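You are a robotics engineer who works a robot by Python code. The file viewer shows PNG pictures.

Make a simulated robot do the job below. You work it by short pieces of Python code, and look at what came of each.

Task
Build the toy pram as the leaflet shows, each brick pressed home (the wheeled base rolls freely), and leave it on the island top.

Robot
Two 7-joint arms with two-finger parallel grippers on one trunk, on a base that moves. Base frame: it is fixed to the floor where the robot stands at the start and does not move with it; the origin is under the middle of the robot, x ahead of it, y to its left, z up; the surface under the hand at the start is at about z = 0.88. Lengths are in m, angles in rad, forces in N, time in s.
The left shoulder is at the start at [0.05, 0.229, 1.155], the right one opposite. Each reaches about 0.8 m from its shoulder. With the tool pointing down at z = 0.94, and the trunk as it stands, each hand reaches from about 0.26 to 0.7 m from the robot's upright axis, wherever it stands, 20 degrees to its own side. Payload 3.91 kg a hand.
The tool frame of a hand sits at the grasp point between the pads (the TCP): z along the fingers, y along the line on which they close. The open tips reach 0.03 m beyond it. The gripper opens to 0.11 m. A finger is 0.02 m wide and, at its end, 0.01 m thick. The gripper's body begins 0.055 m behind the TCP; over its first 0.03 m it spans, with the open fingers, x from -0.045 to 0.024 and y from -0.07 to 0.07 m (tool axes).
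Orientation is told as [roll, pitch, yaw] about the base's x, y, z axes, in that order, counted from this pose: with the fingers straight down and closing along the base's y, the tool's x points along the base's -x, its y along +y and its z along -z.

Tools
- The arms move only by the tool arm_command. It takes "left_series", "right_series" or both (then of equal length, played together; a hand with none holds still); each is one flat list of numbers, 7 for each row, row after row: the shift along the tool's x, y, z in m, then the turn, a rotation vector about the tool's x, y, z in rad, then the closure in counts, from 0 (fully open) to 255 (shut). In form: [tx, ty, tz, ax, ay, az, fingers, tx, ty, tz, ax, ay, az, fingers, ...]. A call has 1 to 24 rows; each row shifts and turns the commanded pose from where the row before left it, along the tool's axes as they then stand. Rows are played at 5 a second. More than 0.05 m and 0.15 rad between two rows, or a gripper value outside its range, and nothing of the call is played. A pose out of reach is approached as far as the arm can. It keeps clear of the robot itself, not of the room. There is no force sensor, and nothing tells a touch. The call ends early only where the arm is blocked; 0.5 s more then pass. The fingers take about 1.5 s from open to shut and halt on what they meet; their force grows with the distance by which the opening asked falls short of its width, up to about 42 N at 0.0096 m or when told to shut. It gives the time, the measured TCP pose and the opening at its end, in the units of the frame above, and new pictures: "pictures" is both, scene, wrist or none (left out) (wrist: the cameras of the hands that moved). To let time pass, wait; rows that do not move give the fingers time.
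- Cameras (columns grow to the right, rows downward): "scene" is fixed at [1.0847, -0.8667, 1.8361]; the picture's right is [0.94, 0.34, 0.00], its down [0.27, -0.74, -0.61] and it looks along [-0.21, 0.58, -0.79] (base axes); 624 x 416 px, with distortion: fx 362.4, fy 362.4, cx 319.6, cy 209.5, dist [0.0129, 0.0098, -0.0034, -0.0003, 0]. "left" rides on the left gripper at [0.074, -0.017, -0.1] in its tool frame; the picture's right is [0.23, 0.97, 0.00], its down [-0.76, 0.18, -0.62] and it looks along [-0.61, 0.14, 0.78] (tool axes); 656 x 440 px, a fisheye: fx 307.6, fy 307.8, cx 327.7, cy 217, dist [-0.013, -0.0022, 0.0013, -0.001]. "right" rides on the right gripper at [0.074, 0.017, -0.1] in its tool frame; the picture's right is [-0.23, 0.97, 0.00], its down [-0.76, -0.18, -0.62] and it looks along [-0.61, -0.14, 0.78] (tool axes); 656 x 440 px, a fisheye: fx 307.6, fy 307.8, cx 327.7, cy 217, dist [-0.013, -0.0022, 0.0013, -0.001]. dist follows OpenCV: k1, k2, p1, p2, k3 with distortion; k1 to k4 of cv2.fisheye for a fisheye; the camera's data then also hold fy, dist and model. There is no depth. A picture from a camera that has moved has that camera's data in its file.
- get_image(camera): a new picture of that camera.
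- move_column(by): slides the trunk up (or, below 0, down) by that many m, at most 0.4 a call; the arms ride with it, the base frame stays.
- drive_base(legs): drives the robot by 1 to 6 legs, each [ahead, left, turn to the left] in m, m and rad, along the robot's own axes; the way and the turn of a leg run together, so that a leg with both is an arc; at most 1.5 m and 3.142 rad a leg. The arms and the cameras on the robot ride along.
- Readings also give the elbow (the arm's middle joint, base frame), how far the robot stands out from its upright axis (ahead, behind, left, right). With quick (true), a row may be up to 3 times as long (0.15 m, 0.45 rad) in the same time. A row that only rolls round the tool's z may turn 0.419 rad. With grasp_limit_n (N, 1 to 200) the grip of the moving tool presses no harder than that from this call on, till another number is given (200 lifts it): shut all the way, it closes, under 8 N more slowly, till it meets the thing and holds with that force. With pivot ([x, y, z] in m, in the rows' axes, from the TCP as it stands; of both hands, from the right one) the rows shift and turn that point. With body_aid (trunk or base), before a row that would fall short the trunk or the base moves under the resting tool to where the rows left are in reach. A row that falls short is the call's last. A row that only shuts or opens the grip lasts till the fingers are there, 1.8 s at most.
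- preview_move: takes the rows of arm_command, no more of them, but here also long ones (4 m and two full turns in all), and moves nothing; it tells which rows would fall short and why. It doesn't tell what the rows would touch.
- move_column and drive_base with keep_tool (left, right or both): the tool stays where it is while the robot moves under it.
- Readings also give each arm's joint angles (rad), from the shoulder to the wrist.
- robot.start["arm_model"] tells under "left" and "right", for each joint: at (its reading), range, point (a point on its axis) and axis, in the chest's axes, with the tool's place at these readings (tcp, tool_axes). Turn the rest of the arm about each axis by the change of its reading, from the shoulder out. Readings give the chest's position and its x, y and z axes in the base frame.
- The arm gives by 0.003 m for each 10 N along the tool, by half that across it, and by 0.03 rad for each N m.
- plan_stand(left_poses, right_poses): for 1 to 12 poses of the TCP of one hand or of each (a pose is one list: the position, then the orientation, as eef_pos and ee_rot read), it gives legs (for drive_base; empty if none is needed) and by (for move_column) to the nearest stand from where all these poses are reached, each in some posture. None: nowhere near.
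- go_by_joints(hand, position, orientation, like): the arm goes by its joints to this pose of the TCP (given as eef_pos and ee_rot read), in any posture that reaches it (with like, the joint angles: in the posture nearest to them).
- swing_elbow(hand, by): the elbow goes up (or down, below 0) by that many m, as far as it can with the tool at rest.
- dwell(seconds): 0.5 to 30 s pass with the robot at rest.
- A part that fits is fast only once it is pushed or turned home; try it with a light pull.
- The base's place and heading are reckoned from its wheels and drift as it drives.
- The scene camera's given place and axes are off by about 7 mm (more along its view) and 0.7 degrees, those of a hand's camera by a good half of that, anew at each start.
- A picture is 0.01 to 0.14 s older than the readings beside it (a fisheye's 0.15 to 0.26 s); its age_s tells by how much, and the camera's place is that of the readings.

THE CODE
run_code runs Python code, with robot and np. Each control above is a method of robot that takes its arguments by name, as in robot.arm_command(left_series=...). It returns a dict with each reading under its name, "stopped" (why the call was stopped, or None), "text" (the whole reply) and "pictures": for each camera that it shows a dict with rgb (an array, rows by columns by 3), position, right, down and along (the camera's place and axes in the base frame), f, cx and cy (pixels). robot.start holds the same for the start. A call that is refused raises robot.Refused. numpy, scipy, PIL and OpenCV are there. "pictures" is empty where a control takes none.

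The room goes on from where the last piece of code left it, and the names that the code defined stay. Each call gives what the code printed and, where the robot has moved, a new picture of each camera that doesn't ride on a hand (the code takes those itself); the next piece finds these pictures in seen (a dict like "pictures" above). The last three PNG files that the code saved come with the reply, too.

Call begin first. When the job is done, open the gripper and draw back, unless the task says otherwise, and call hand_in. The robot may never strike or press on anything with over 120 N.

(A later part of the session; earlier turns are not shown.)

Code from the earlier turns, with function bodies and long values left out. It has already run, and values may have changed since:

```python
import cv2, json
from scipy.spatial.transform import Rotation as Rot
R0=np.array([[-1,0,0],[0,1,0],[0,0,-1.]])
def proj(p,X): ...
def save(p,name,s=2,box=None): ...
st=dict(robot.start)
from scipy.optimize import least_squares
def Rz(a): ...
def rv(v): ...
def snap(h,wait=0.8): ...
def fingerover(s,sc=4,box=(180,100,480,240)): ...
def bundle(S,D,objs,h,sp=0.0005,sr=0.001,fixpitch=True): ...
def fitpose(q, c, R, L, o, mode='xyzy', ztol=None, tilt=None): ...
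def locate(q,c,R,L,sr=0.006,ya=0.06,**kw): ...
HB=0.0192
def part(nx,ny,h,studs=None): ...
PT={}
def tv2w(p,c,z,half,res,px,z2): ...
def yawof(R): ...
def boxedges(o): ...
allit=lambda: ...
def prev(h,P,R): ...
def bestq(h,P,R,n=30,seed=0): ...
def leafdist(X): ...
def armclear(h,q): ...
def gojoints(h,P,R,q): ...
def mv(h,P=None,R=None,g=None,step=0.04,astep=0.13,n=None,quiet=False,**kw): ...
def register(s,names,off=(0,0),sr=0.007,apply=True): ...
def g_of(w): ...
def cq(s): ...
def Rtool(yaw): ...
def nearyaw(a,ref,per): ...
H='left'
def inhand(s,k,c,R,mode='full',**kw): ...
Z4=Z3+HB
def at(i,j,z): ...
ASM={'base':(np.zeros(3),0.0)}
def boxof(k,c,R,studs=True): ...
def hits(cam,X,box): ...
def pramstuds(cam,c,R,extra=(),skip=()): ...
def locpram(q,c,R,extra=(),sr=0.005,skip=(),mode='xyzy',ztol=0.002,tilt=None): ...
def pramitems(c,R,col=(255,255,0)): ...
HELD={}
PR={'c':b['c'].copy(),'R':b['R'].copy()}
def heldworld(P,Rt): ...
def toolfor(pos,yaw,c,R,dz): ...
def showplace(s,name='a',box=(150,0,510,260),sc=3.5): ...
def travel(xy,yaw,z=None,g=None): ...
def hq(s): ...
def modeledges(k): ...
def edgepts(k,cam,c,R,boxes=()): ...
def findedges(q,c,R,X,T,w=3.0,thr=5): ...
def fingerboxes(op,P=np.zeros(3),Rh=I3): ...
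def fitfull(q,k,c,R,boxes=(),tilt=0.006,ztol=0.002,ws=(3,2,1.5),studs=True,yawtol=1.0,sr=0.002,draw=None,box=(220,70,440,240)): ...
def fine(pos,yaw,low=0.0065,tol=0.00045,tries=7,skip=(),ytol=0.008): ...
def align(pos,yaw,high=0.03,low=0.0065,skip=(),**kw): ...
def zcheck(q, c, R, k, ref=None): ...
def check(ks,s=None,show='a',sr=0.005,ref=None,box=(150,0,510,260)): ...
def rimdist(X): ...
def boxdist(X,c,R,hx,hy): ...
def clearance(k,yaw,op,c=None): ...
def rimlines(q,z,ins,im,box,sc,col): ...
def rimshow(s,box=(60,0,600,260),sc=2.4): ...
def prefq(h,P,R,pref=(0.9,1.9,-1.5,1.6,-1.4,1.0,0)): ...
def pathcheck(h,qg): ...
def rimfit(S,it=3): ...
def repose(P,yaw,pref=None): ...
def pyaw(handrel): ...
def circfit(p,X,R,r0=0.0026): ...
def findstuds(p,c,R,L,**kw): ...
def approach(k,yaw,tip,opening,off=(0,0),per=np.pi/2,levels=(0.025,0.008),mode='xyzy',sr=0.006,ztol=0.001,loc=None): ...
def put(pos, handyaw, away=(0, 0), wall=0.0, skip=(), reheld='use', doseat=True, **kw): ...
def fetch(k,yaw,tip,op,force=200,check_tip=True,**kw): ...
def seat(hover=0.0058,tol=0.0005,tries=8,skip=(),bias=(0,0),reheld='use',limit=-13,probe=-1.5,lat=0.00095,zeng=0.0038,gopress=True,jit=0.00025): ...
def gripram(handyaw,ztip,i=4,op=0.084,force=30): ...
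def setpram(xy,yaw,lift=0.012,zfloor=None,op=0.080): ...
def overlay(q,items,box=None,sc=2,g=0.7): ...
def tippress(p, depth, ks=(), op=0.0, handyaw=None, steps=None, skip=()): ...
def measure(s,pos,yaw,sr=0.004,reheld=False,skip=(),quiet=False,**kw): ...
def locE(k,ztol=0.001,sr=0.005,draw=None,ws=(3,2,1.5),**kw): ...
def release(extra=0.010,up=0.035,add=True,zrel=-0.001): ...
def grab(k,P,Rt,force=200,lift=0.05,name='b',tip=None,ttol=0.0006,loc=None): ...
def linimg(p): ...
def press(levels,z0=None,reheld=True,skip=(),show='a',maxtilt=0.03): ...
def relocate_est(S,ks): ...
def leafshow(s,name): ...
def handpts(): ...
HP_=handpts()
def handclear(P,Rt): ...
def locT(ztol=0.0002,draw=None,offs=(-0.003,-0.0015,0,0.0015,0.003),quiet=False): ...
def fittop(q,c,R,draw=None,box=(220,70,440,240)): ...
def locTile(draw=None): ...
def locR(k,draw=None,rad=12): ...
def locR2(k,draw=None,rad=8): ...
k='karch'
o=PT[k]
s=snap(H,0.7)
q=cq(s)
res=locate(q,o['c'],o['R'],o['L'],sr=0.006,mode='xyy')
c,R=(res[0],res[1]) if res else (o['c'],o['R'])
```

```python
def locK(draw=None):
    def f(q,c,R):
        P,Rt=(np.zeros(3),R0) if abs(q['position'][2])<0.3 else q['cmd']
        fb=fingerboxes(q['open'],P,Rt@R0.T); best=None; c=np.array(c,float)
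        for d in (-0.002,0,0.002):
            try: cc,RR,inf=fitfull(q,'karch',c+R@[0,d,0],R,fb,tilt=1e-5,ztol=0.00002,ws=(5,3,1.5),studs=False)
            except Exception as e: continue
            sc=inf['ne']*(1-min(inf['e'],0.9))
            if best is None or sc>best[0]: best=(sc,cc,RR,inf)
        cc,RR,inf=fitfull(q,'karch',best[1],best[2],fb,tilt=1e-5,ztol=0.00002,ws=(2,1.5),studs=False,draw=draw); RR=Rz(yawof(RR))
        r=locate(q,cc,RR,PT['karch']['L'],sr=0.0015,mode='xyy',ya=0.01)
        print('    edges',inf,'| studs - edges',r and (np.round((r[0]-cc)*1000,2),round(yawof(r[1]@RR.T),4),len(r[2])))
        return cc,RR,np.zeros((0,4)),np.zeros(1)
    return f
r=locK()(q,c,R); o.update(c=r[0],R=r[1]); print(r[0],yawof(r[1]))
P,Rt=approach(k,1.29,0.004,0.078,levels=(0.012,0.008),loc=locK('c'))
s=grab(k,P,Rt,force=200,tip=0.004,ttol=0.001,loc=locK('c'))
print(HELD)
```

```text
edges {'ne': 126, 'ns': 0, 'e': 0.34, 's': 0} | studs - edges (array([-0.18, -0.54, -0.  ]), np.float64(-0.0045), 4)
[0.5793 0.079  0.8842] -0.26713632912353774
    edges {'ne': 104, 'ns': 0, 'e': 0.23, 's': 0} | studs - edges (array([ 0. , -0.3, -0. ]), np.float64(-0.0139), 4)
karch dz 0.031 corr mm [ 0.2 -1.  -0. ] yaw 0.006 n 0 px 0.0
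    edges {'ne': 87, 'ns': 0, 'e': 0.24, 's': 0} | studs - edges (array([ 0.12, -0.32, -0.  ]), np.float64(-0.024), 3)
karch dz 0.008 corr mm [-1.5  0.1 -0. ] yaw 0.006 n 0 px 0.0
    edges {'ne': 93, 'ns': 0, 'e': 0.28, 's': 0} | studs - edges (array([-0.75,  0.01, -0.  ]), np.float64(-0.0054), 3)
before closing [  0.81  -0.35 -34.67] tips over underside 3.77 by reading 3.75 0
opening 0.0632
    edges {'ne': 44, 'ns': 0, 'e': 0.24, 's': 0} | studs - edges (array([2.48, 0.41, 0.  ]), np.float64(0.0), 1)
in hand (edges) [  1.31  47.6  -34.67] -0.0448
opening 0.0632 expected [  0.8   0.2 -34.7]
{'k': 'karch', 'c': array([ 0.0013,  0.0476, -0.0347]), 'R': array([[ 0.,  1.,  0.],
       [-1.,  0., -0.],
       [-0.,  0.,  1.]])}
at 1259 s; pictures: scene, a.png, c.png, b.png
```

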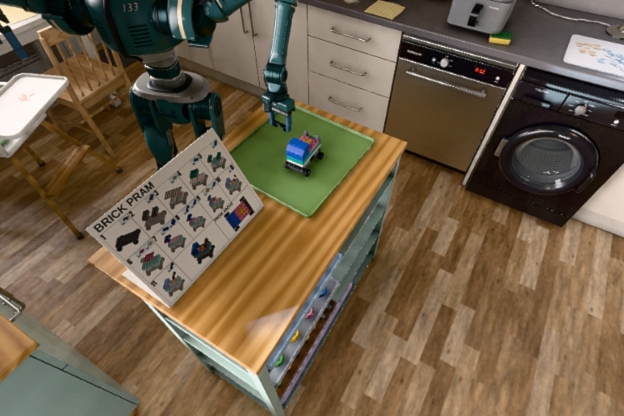

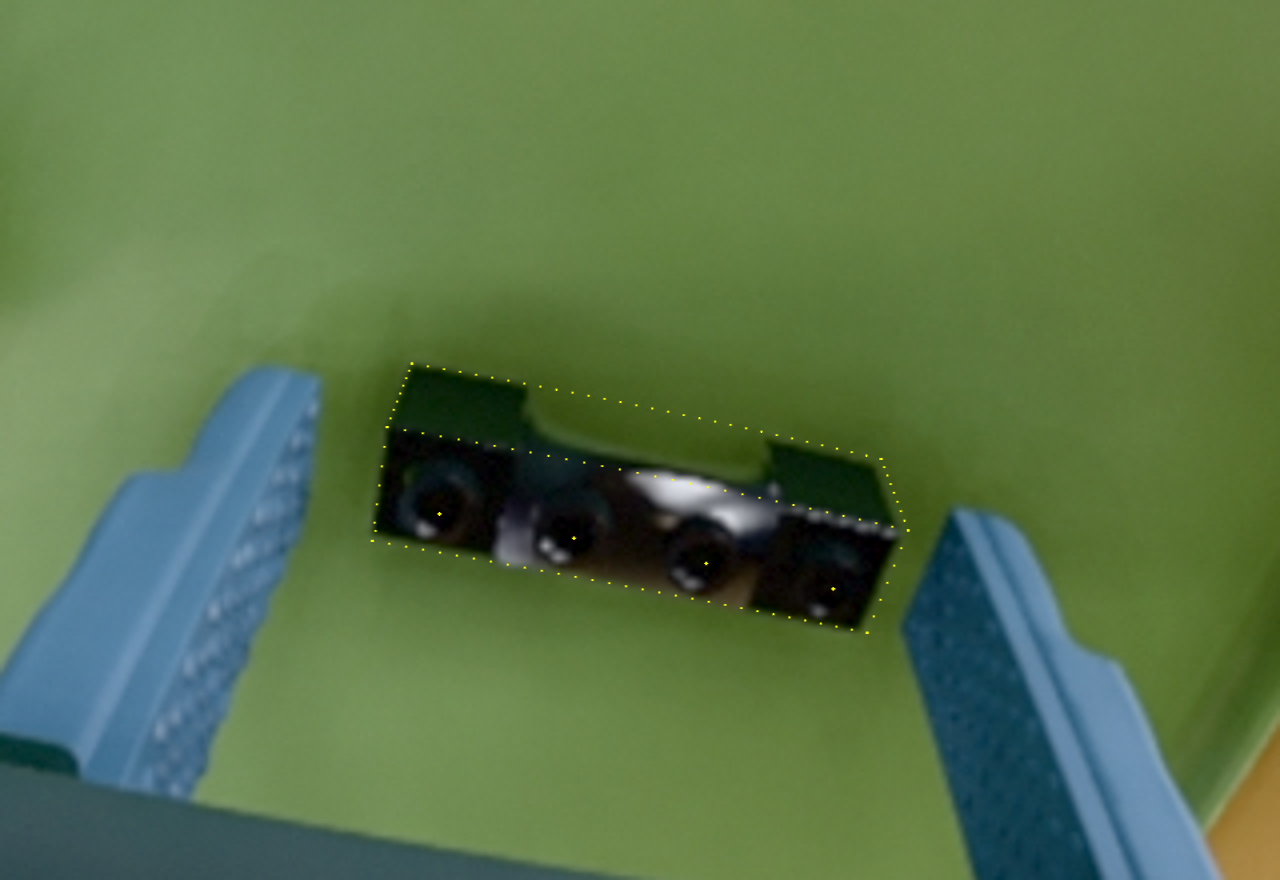

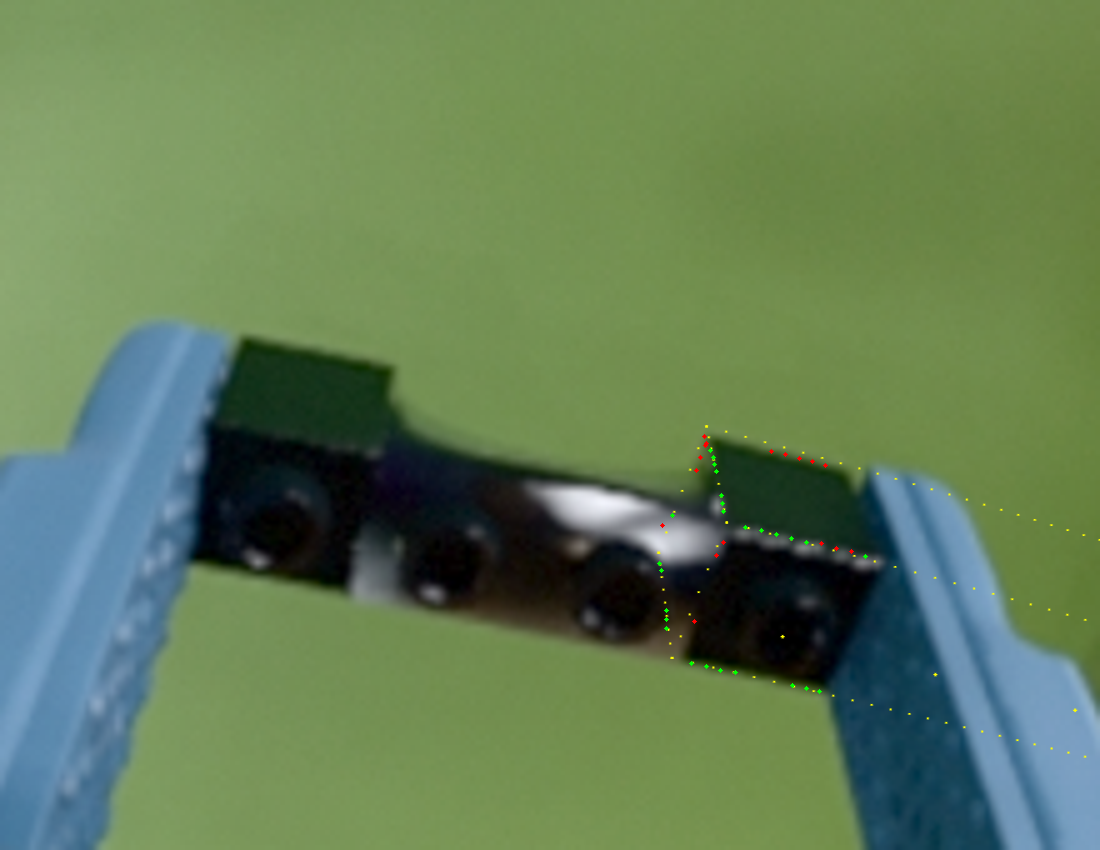

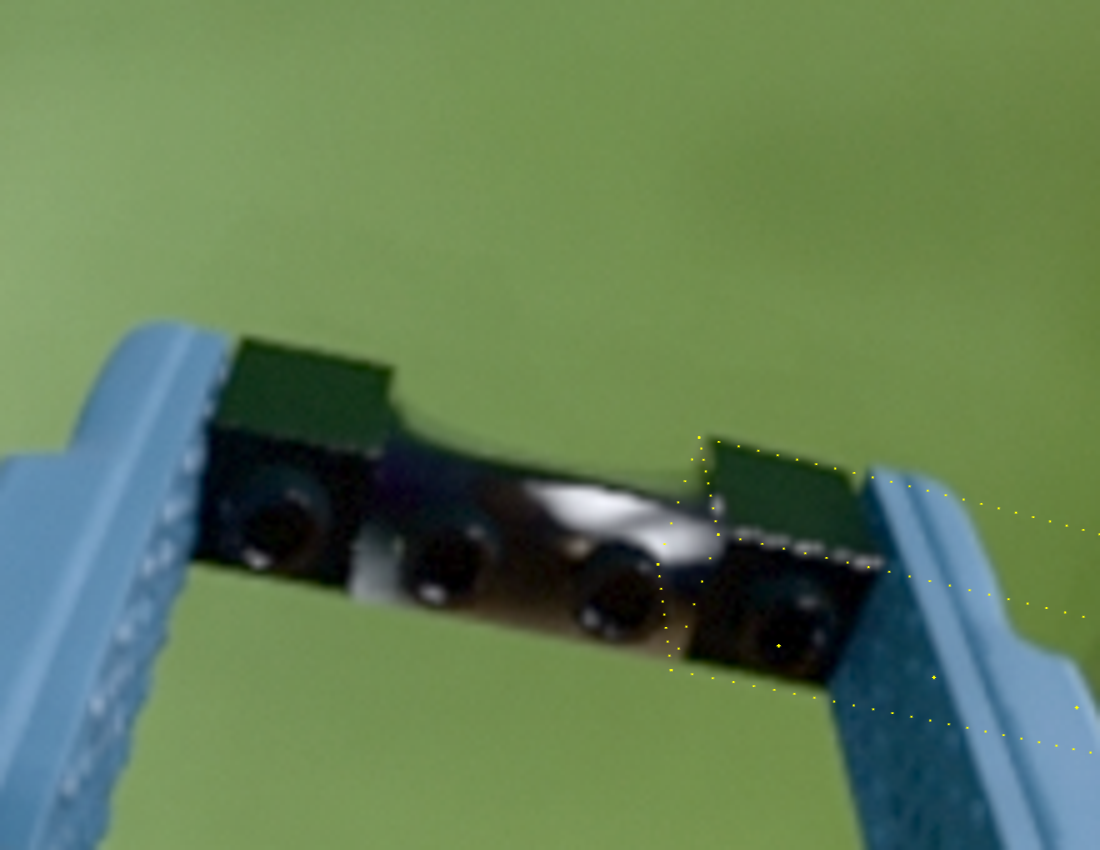

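```python
def fitK(q,c,R,draw=None):
    # hand frame: x, yaw, shrink from the near lower edges and the far upper edge
    xs=np.r_[np.arange(-0.029,-0.0175,0.001),np.arange(0.018,0.0295,0.001)]
    sg=np.sign((R.T@(q['position']-c))[1])
    X=np.r_[[(x,sg*0.0079,0) for x in xs],[(x,-sg*0.0079,HB) for x in xs]]; T=np.tile([1.,0,0],(len(X),1)); N=np.c_[0*X[:,0],np.sign(X[:,1]),0*X[:,0]]
    x=np.array([0,0,0.0002]); model=lambda x:(c+[x[0],0,0],Rz(x[1])@R,X-N*x[2])
    for w in(3,2,1.5):
        cc,RR,XX=model(x); E=findedges(q,cc,RR,XX,T,w); ix=E[:,0].astype(int)
        def f(x):
            cc,RR,XX=model(x); return ((proj(q,XX[ix]@RR.T+cc)-E[:,1:3])*E[:,3:5]).sum(1)
        x=least_squares(f,x,x_scale=0.001,loss='soft_l1',f_scale=0.3).x
    cc,RR,_=model(x); print('fitK',np.round(cc*1000,2),'yaw',round(x[1],4),'shrink',round(x[2]*1000,2),len(E),np.median(abs(f(x))).round(2))
    if draw: save(overlay(q,[(PT['karch'],cc,RR,(255,255,0))],(220,70,440,240),5),draw,1)
    return cc,RR
HELD['c']=np.array([0.0008,0.0001,-0.03467]); R_=HELD['R'].copy()
cc,RR=fitK(hq(s),HELD['c'],R_,'b')
```

```text
fitK [  0.24   0.1  -34.67] yaw -0.0172 shrink 0.4 48 0.05
at 1259 s; pictures: b.png
```

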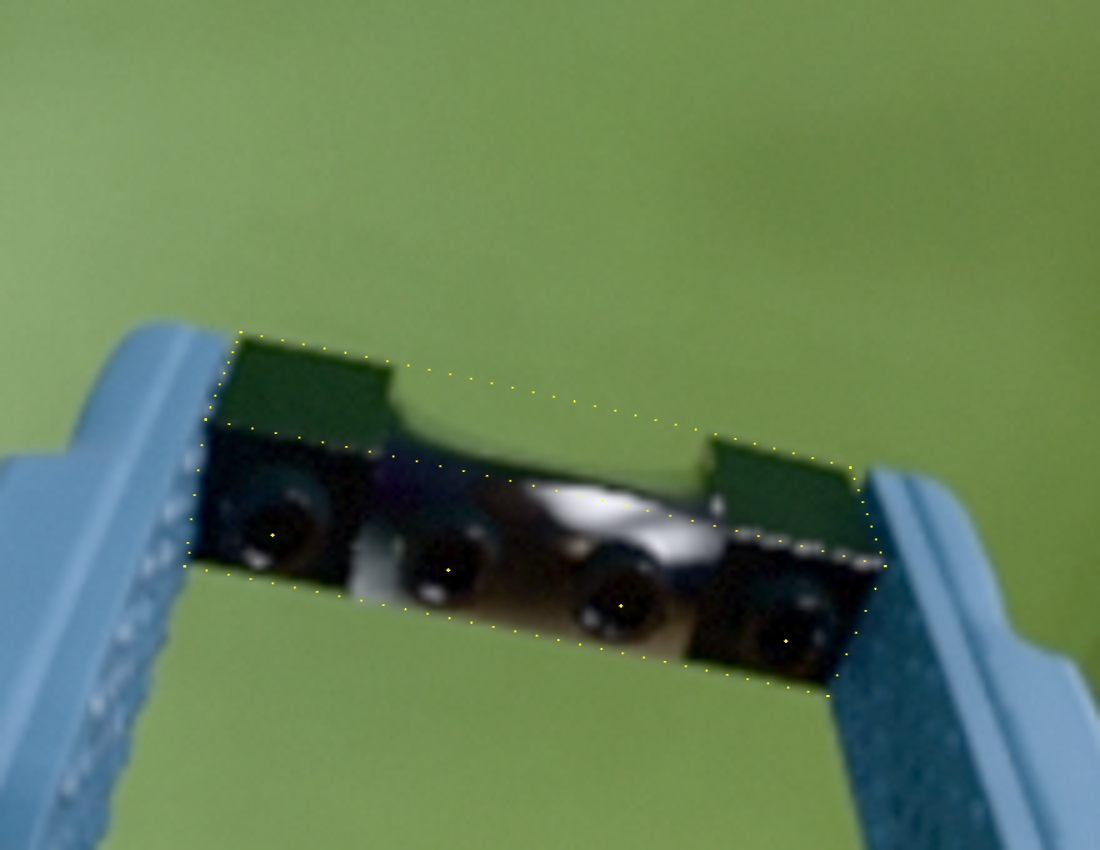

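```python
HELD.update(c=cc,R=RR)
travel([0.62,0.06],1.29,z=1.06)
s=put(at(7.5,2,Z4),1.37,reheld=False,gopress=False,probe=1.4,tries=5,skip=('r1','r2'))
print(HELD['ok']); fitK(hq(s),HELD['c'],R_)
```

```text
q [ 0.74  2.2  -1.28  1.8  -1.18  1.09 -0.74]
err i,j,z mm [-1.16  0.94 31.51] yaw 0.0021 n 18 px 0.22 pram [707.4 -20.1 882.7] 1.385 
err i,j,z mm [-0.55 -0.18 10.4 ] yaw 0.0001 n 16 px 0.21 pram [707.4 -19.5 884.3] 1.385 
hover 2 [0.27 0.43 6.95] 0.0013
  touch [ 0.26 -0.2   3.07] probe [ 0.25 -0.2   2.96] -0.0014
True
fitK [  0.12   0.1  -34.67] yaw -0.0163 shrink 0.23 48 0.11
at 1274 s; pictures: scene, a.png
```

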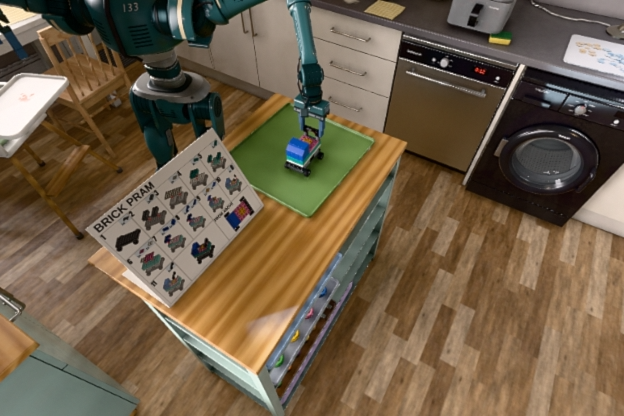

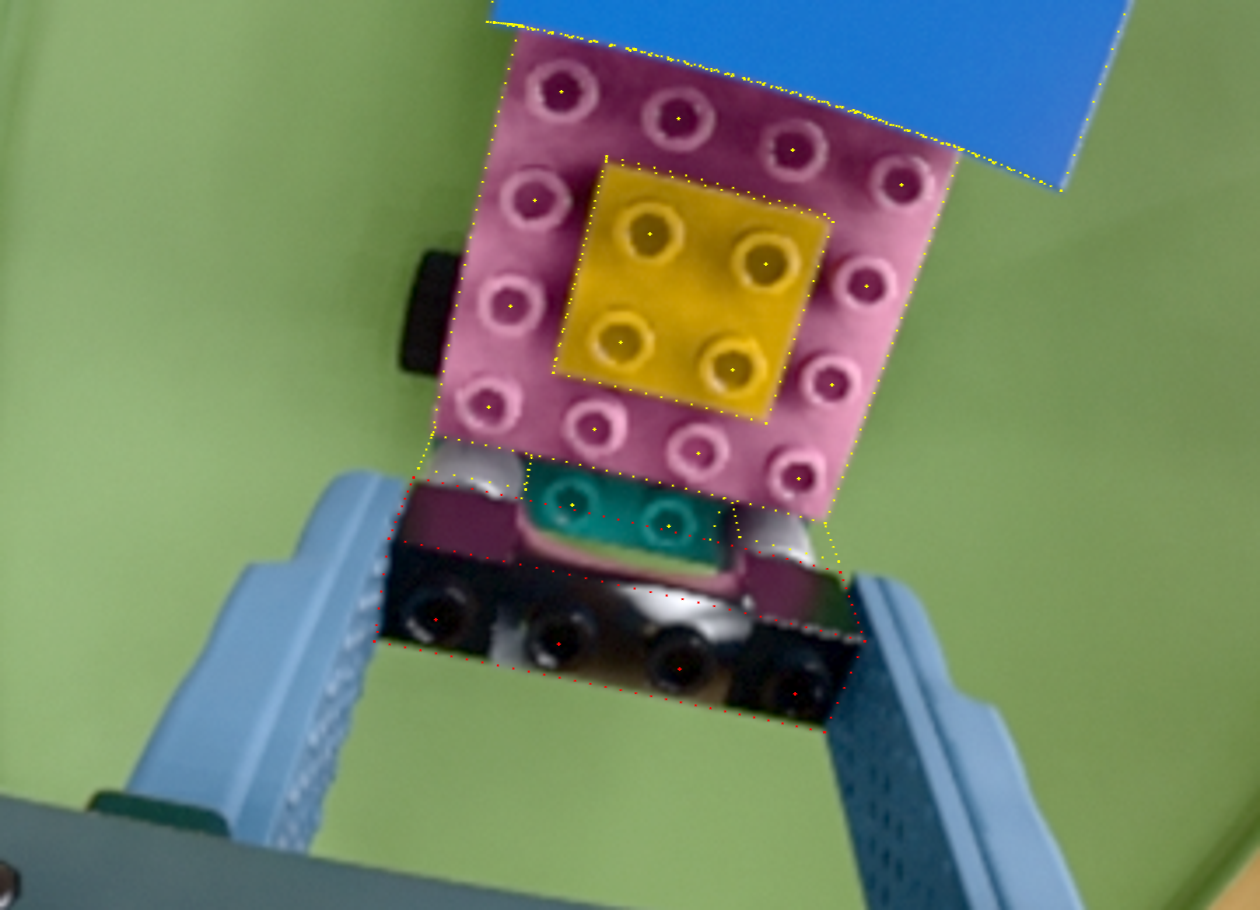

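```python
s=press([0,-1.3,-2.6,-3.8,-5],reheld=False,maxtilt=0.025,skip=('r1','r2')); fitK(hq(s),HELD['c'],R_)
```

```text
cmd 0 tilt [-0.009 -0.003]: err i,j,z mm [ 0.21 -0.26  1.68] yaw -0.0016 n 16 px 0.2 pram [706.  -19.6 883.2] 1.385 
cmd -1.3 tilt [-0.013  0.   ]: err i,j,z mm [ 0.2  -0.26  0.48] yaw -0.0017 n 16 px 0.25 pram [706.  -19.6 883.1] 1.386 
cmd -2.6 tilt [-0.011  0.002]: err i,j,z mm [ 0.21 -0.13 -0.16] yaw -0.0006 n 16 px 0.25 pram [706.1 -19.6 882.4] 1.384 
cmd -3.8 tilt [-0.01   0.004]: err i,j,z mm [ 0.22 -0.16 -0.2 ] yaw -0.0011 n 16 px 0.24 pram [706.1 -19.6 881.2] 1.385 
cmd -5 tilt [-0.012  0.003]: err i,j,z mm [ 0.2  -0.14 -0.22] yaw -0.0009 n 16 px 0.23 pram [706.1 -19.6 880.1] 1.385 
fitK [  0.3    0.1  -34.67] yaw -0.0173 shrink 0.4 48 0.07
at 1279 s; pictures: scene, a.png
```

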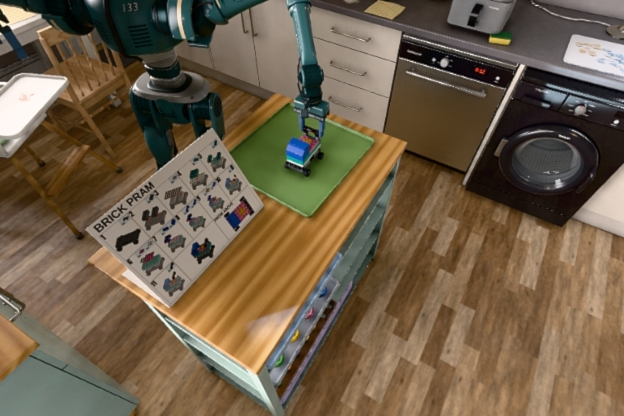

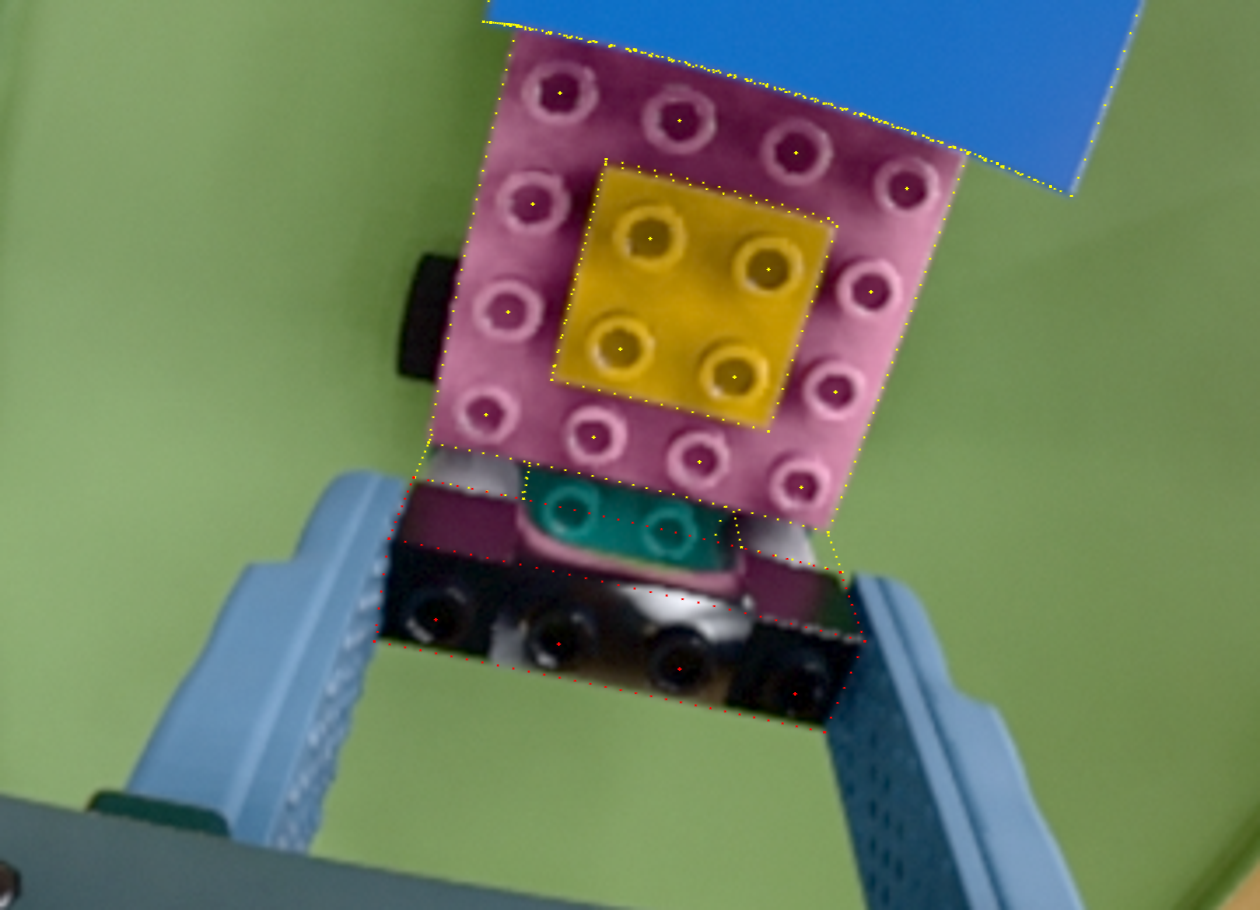

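```python
release(extra=0.010,up=0.035,zrel=0.0003)
s=check(['yellow','pink','karch'],box=(170,20,510,300))
print({k:(np.round(p*1000,1),round(float(y),2)) for k,(p,y) in ASM.items()}); print(set(PT)-set(ASM))
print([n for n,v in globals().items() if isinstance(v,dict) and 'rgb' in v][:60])
import os; print(os.listdir('.')[:80])
```

```text
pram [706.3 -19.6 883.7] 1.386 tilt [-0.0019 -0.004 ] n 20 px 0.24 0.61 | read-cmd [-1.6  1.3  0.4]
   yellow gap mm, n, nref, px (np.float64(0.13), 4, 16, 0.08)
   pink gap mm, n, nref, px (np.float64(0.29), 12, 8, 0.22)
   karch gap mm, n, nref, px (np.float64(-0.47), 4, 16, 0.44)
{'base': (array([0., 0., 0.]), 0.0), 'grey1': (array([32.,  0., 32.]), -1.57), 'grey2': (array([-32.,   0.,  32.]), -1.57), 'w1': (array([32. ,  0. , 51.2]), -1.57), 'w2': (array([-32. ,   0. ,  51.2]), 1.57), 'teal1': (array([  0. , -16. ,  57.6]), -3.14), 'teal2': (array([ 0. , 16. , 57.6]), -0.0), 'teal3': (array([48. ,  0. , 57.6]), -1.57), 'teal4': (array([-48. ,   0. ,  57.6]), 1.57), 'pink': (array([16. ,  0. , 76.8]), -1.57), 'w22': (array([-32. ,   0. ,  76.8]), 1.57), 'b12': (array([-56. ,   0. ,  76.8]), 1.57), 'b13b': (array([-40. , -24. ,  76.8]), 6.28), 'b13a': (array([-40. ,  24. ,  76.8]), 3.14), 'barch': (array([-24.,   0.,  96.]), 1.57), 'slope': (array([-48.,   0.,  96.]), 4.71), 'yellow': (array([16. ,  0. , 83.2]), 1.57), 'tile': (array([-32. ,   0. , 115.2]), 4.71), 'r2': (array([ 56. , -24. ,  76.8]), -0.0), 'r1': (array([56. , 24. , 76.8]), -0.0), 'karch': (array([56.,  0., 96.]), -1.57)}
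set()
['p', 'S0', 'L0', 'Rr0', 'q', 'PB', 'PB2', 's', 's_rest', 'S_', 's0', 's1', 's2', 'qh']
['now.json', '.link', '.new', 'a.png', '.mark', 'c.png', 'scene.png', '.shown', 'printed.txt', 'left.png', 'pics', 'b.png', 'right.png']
at 1283 s; pictures: scene, a.png
```

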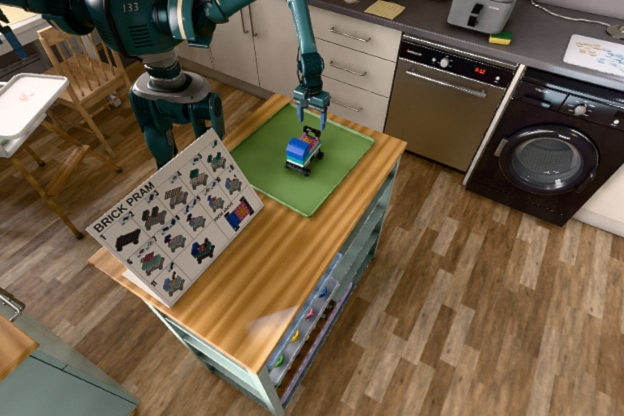

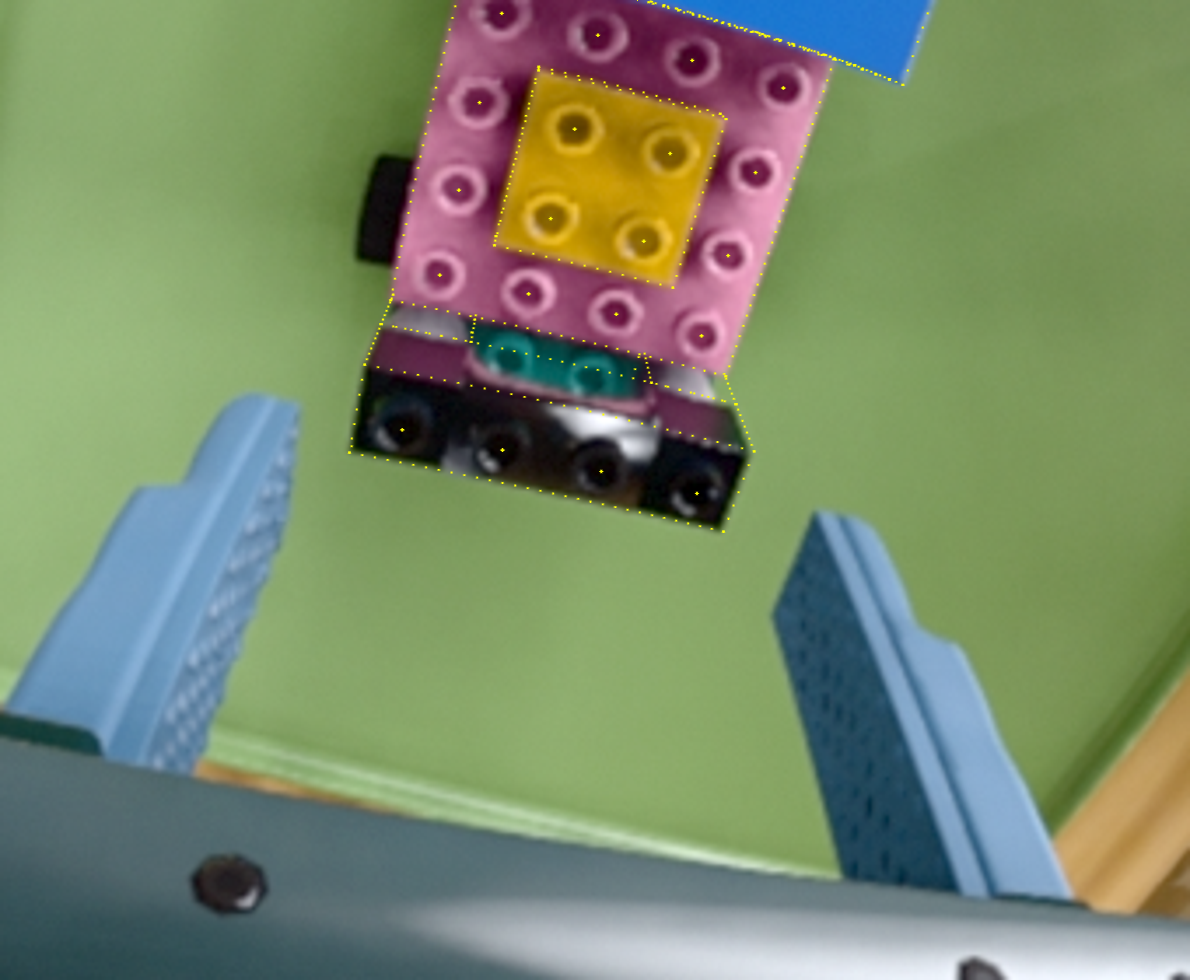

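```python
def lookpose(az,dist,zc,pitch):
    # camera stands 'dist' from the pram's centre and looks along heading az
    Rh=Rz(az-0.0)@Rot.from_rotvec([0,-pitch,0]).as_matrix(); Rt=Rh@R0
    C=np.r_[PR['c'][:2]-dist*np.array([np.cos(az),np.sin(az)]),zc]
    return C-Rt@np.array([0.074,-0.017,-0.1]),Rt
py=yawof(PR['R'])
for name,az,dist in (('robot side',py-np.pi/2,0.205),('far side',py+np.pi/2,0.205),('handle end',py+np.pi,0.235),('hood end',py,0.235)):
    for pitch,zc in ((0.7,1.025),(0.5,1.055),(0.3,1.09)):
        P,Rt=lookpose(az,dist,zc,pitch); q=prefq(H,P,Rt)
        print(name,pitch,np.round(P,3),handclear(P,Rt),'lowest',round((HP_@Rt.T+P)[:,2].min(),3),q if q is None else (np.round(q,2),armclear(H,q)))
```

```text
robot side 0.7 [0.627 0.013 0.996] (182, 81) lowest 0.997 (array([ 0.82,  2.02, -1.72,  2.45,  0.3 , -1.16,  2.28]), (0.162, 0.966))
robot side 0.5 [0.619 0.014 1.003] (182, 82) lowest 1.031 (array([ 0.9 ,  2.12, -1.66,  2.42, -2.49,  1.01, -1.14]), (0.162, 0.97))
robot side 0.3 [0.606 0.016 1.016] (182, 89) lowest 1.062 (array([ 0.88,  2.18, -1.54,  2.39, -2.09,  0.93, -1.42]), (0.163, 0.982))
far side 0.7 [ 0.786 -0.052  0.996] (236, 81) lowest 0.997 None
far side 0.5 [ 0.794 -0.053  1.003] (234, 82) lowest 1.031 (array([ 1.22,  1.31, -1.67,  0.45, -1.04,  1.78,  0.32]), (0.197, 0.97))
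far side 0.3 [ 0.806 -0.056  1.016] (237, 89) lowest 1.062 (array([ 1.06,  1.49, -1.34,  0.8 , -1.26,  1.61,  0.5 ]), (0.211, 0.982))
handle end 0.7 [0.744 0.089 0.996] (356, 82) lowest 0.997 (array([ 0.67,  2.07, -1.95,  1.44,  0.36,  0.91,  0.83]), (0.324, 0.966))
handle end 0.5 [0.745 0.097 1.003] (351, 82) lowest 1.031 (array([ 0.74,  2.15, -1.84,  1.52, -0.08,  0.76,  1.19]), (0.324, 0.97))
handle end 0.3 [0.748 0.11  1.016] (351, 90) lowest 1.062 (array([ 0.77,  2.21, -1.74,  1.59, -0.54,  0.76,  1.59]), (0.324, 0.982))
hood end 0.7 [ 0.669 -0.129  0.996] (43, 82) lowest 0.997 (array([ 1.51,  1.23, -1.95,  1.35, -1.64,  1.83, -0.21]), (0.038, 0.966))
hood end 0.5 [ 0.667 -0.137  1.003] (56, 82) lowest 1.031 (array([ 1.38,  1.34, -1.68,  1.46, -1.69,  1.76, -0.21]), (0.053, 0.97))
hood end 0.3 [ 0.665 -0.149  1.016] (69, 90) lowest 1.062 (array([ 1.2 ,  1.43, -1.41,  1.55, -1.68,  1.66, -0.22]), (0.068, 0.982))
at 1283 s; pictures: none, as the robot has not moved
```

```python
VIEW={}
def look(name,az,dist,zc,pitch):
    P,Rt=lookpose(az,dist,zc,pitch)
    travel(P,az,z=1.085,g=0)
    mv(H,P+[0,0,0.04],Rt,quiet=True,step=0.02,astep=0.1); mv(H,P,Rt,quiet=True,step=0.015)
    s=snap(H,0.8); VIEW[name]=s; print(name,st['left_joint angles'])
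    mv(H,P+[0,0,0.04],Rt,quiet=True,step=0.02); mv(H,np.r_[P[:2],1.085],Rtool(az),quiet=True,step=0.02,astep=0.1)
    return s
def upright(s,name,box=(150,20,510,270),sc=4):
    im=s['rgb'][box[1]:box[3],box[0]:box[2]]; im=cv2.resize(im,None,fx=sc,fy=sc,interpolation=cv2.INTER_CUBIC)
    from PIL import Image
    Image.fromarray(im).rotate(180+11,resample=Image.BICUBIC).save(name+'.png')
s=look('far',py+np.pi/2,0.195,1.075,0.35); upright(s,'a')
s=look('handle',py+np.pi,0.225,1.055,0.5); upright(s,'b')
```

```text
far [0.342, 1.459, -0.518, 0.826, -1.351, 1.672, 0.527]
handle [0.965, 2.189, -1.868, 1.548, -0.384, 0.775, 1.422]
at 1300 s; pictures: scene, a.png, b.png
```

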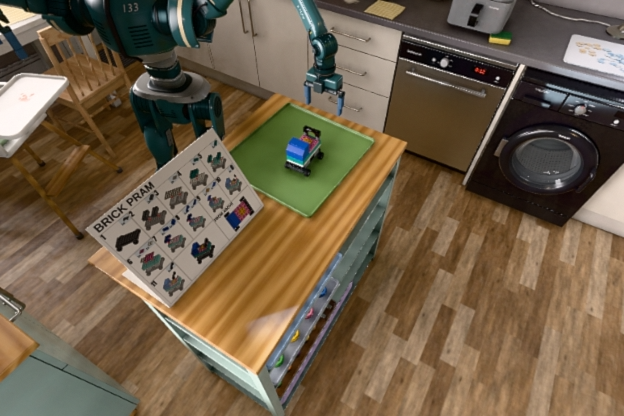

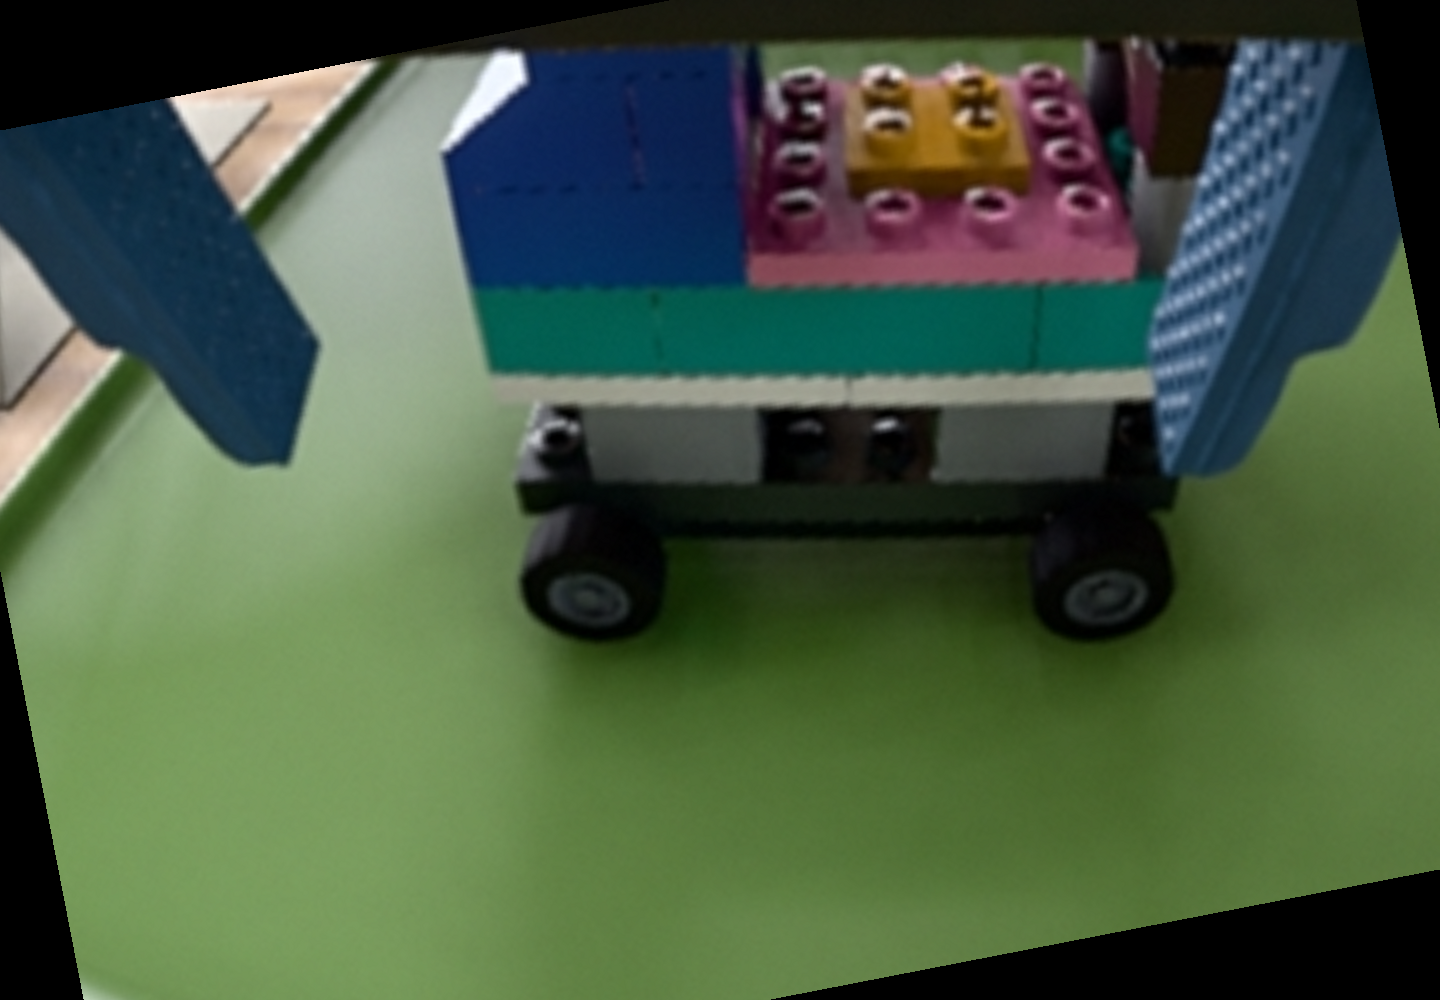

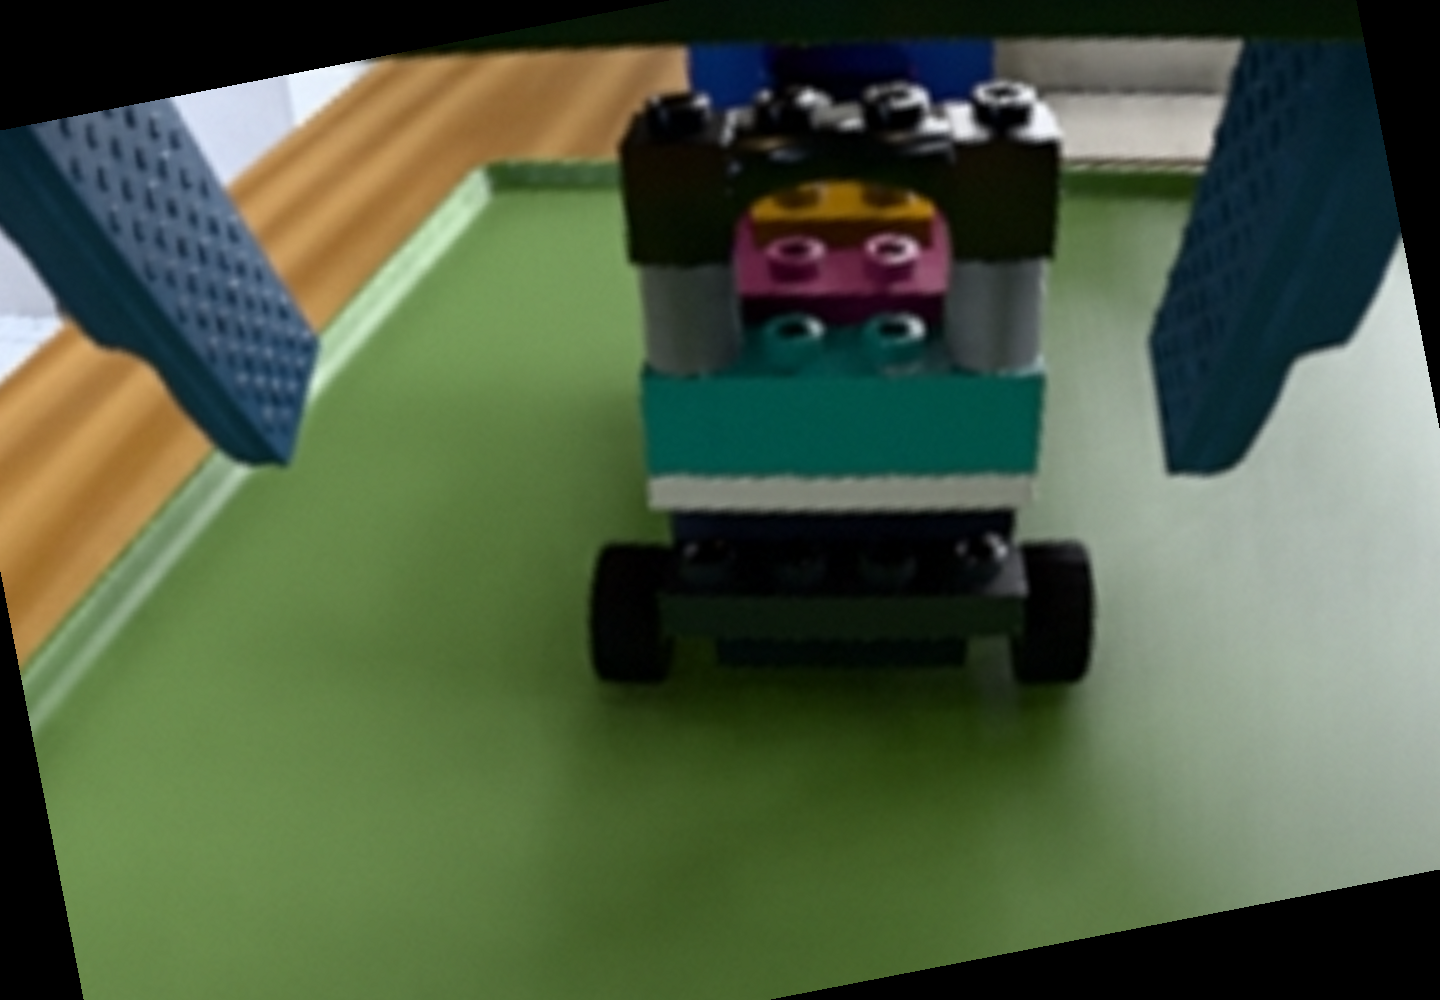

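```python
travel([0.66,0.03],1.5,z=1.085)
s=look('near',py-np.pi/2,0.19,1.095,0.33); upright(s,'a')
print(st['left_joint angles'])
travel([0.68,-0.05],py,z=1.085); print(st['left_joint angles'])
s=look('hood',py,0.215,1.095,0.3); upright(s,'b')
print(os.listdir('pics')[:10],len(os.listdir('pics')))
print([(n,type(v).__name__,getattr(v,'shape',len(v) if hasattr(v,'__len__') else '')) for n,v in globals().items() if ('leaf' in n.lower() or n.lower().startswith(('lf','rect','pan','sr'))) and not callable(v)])
```

```text
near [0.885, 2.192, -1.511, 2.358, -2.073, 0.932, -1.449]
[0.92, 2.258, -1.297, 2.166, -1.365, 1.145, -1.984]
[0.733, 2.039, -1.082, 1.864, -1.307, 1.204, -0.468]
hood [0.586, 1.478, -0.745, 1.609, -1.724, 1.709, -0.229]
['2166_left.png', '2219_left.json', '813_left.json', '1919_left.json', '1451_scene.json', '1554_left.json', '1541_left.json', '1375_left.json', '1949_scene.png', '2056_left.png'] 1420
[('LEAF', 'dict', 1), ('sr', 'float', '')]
at 1323 s; pictures: scene, a.png, b.png
```

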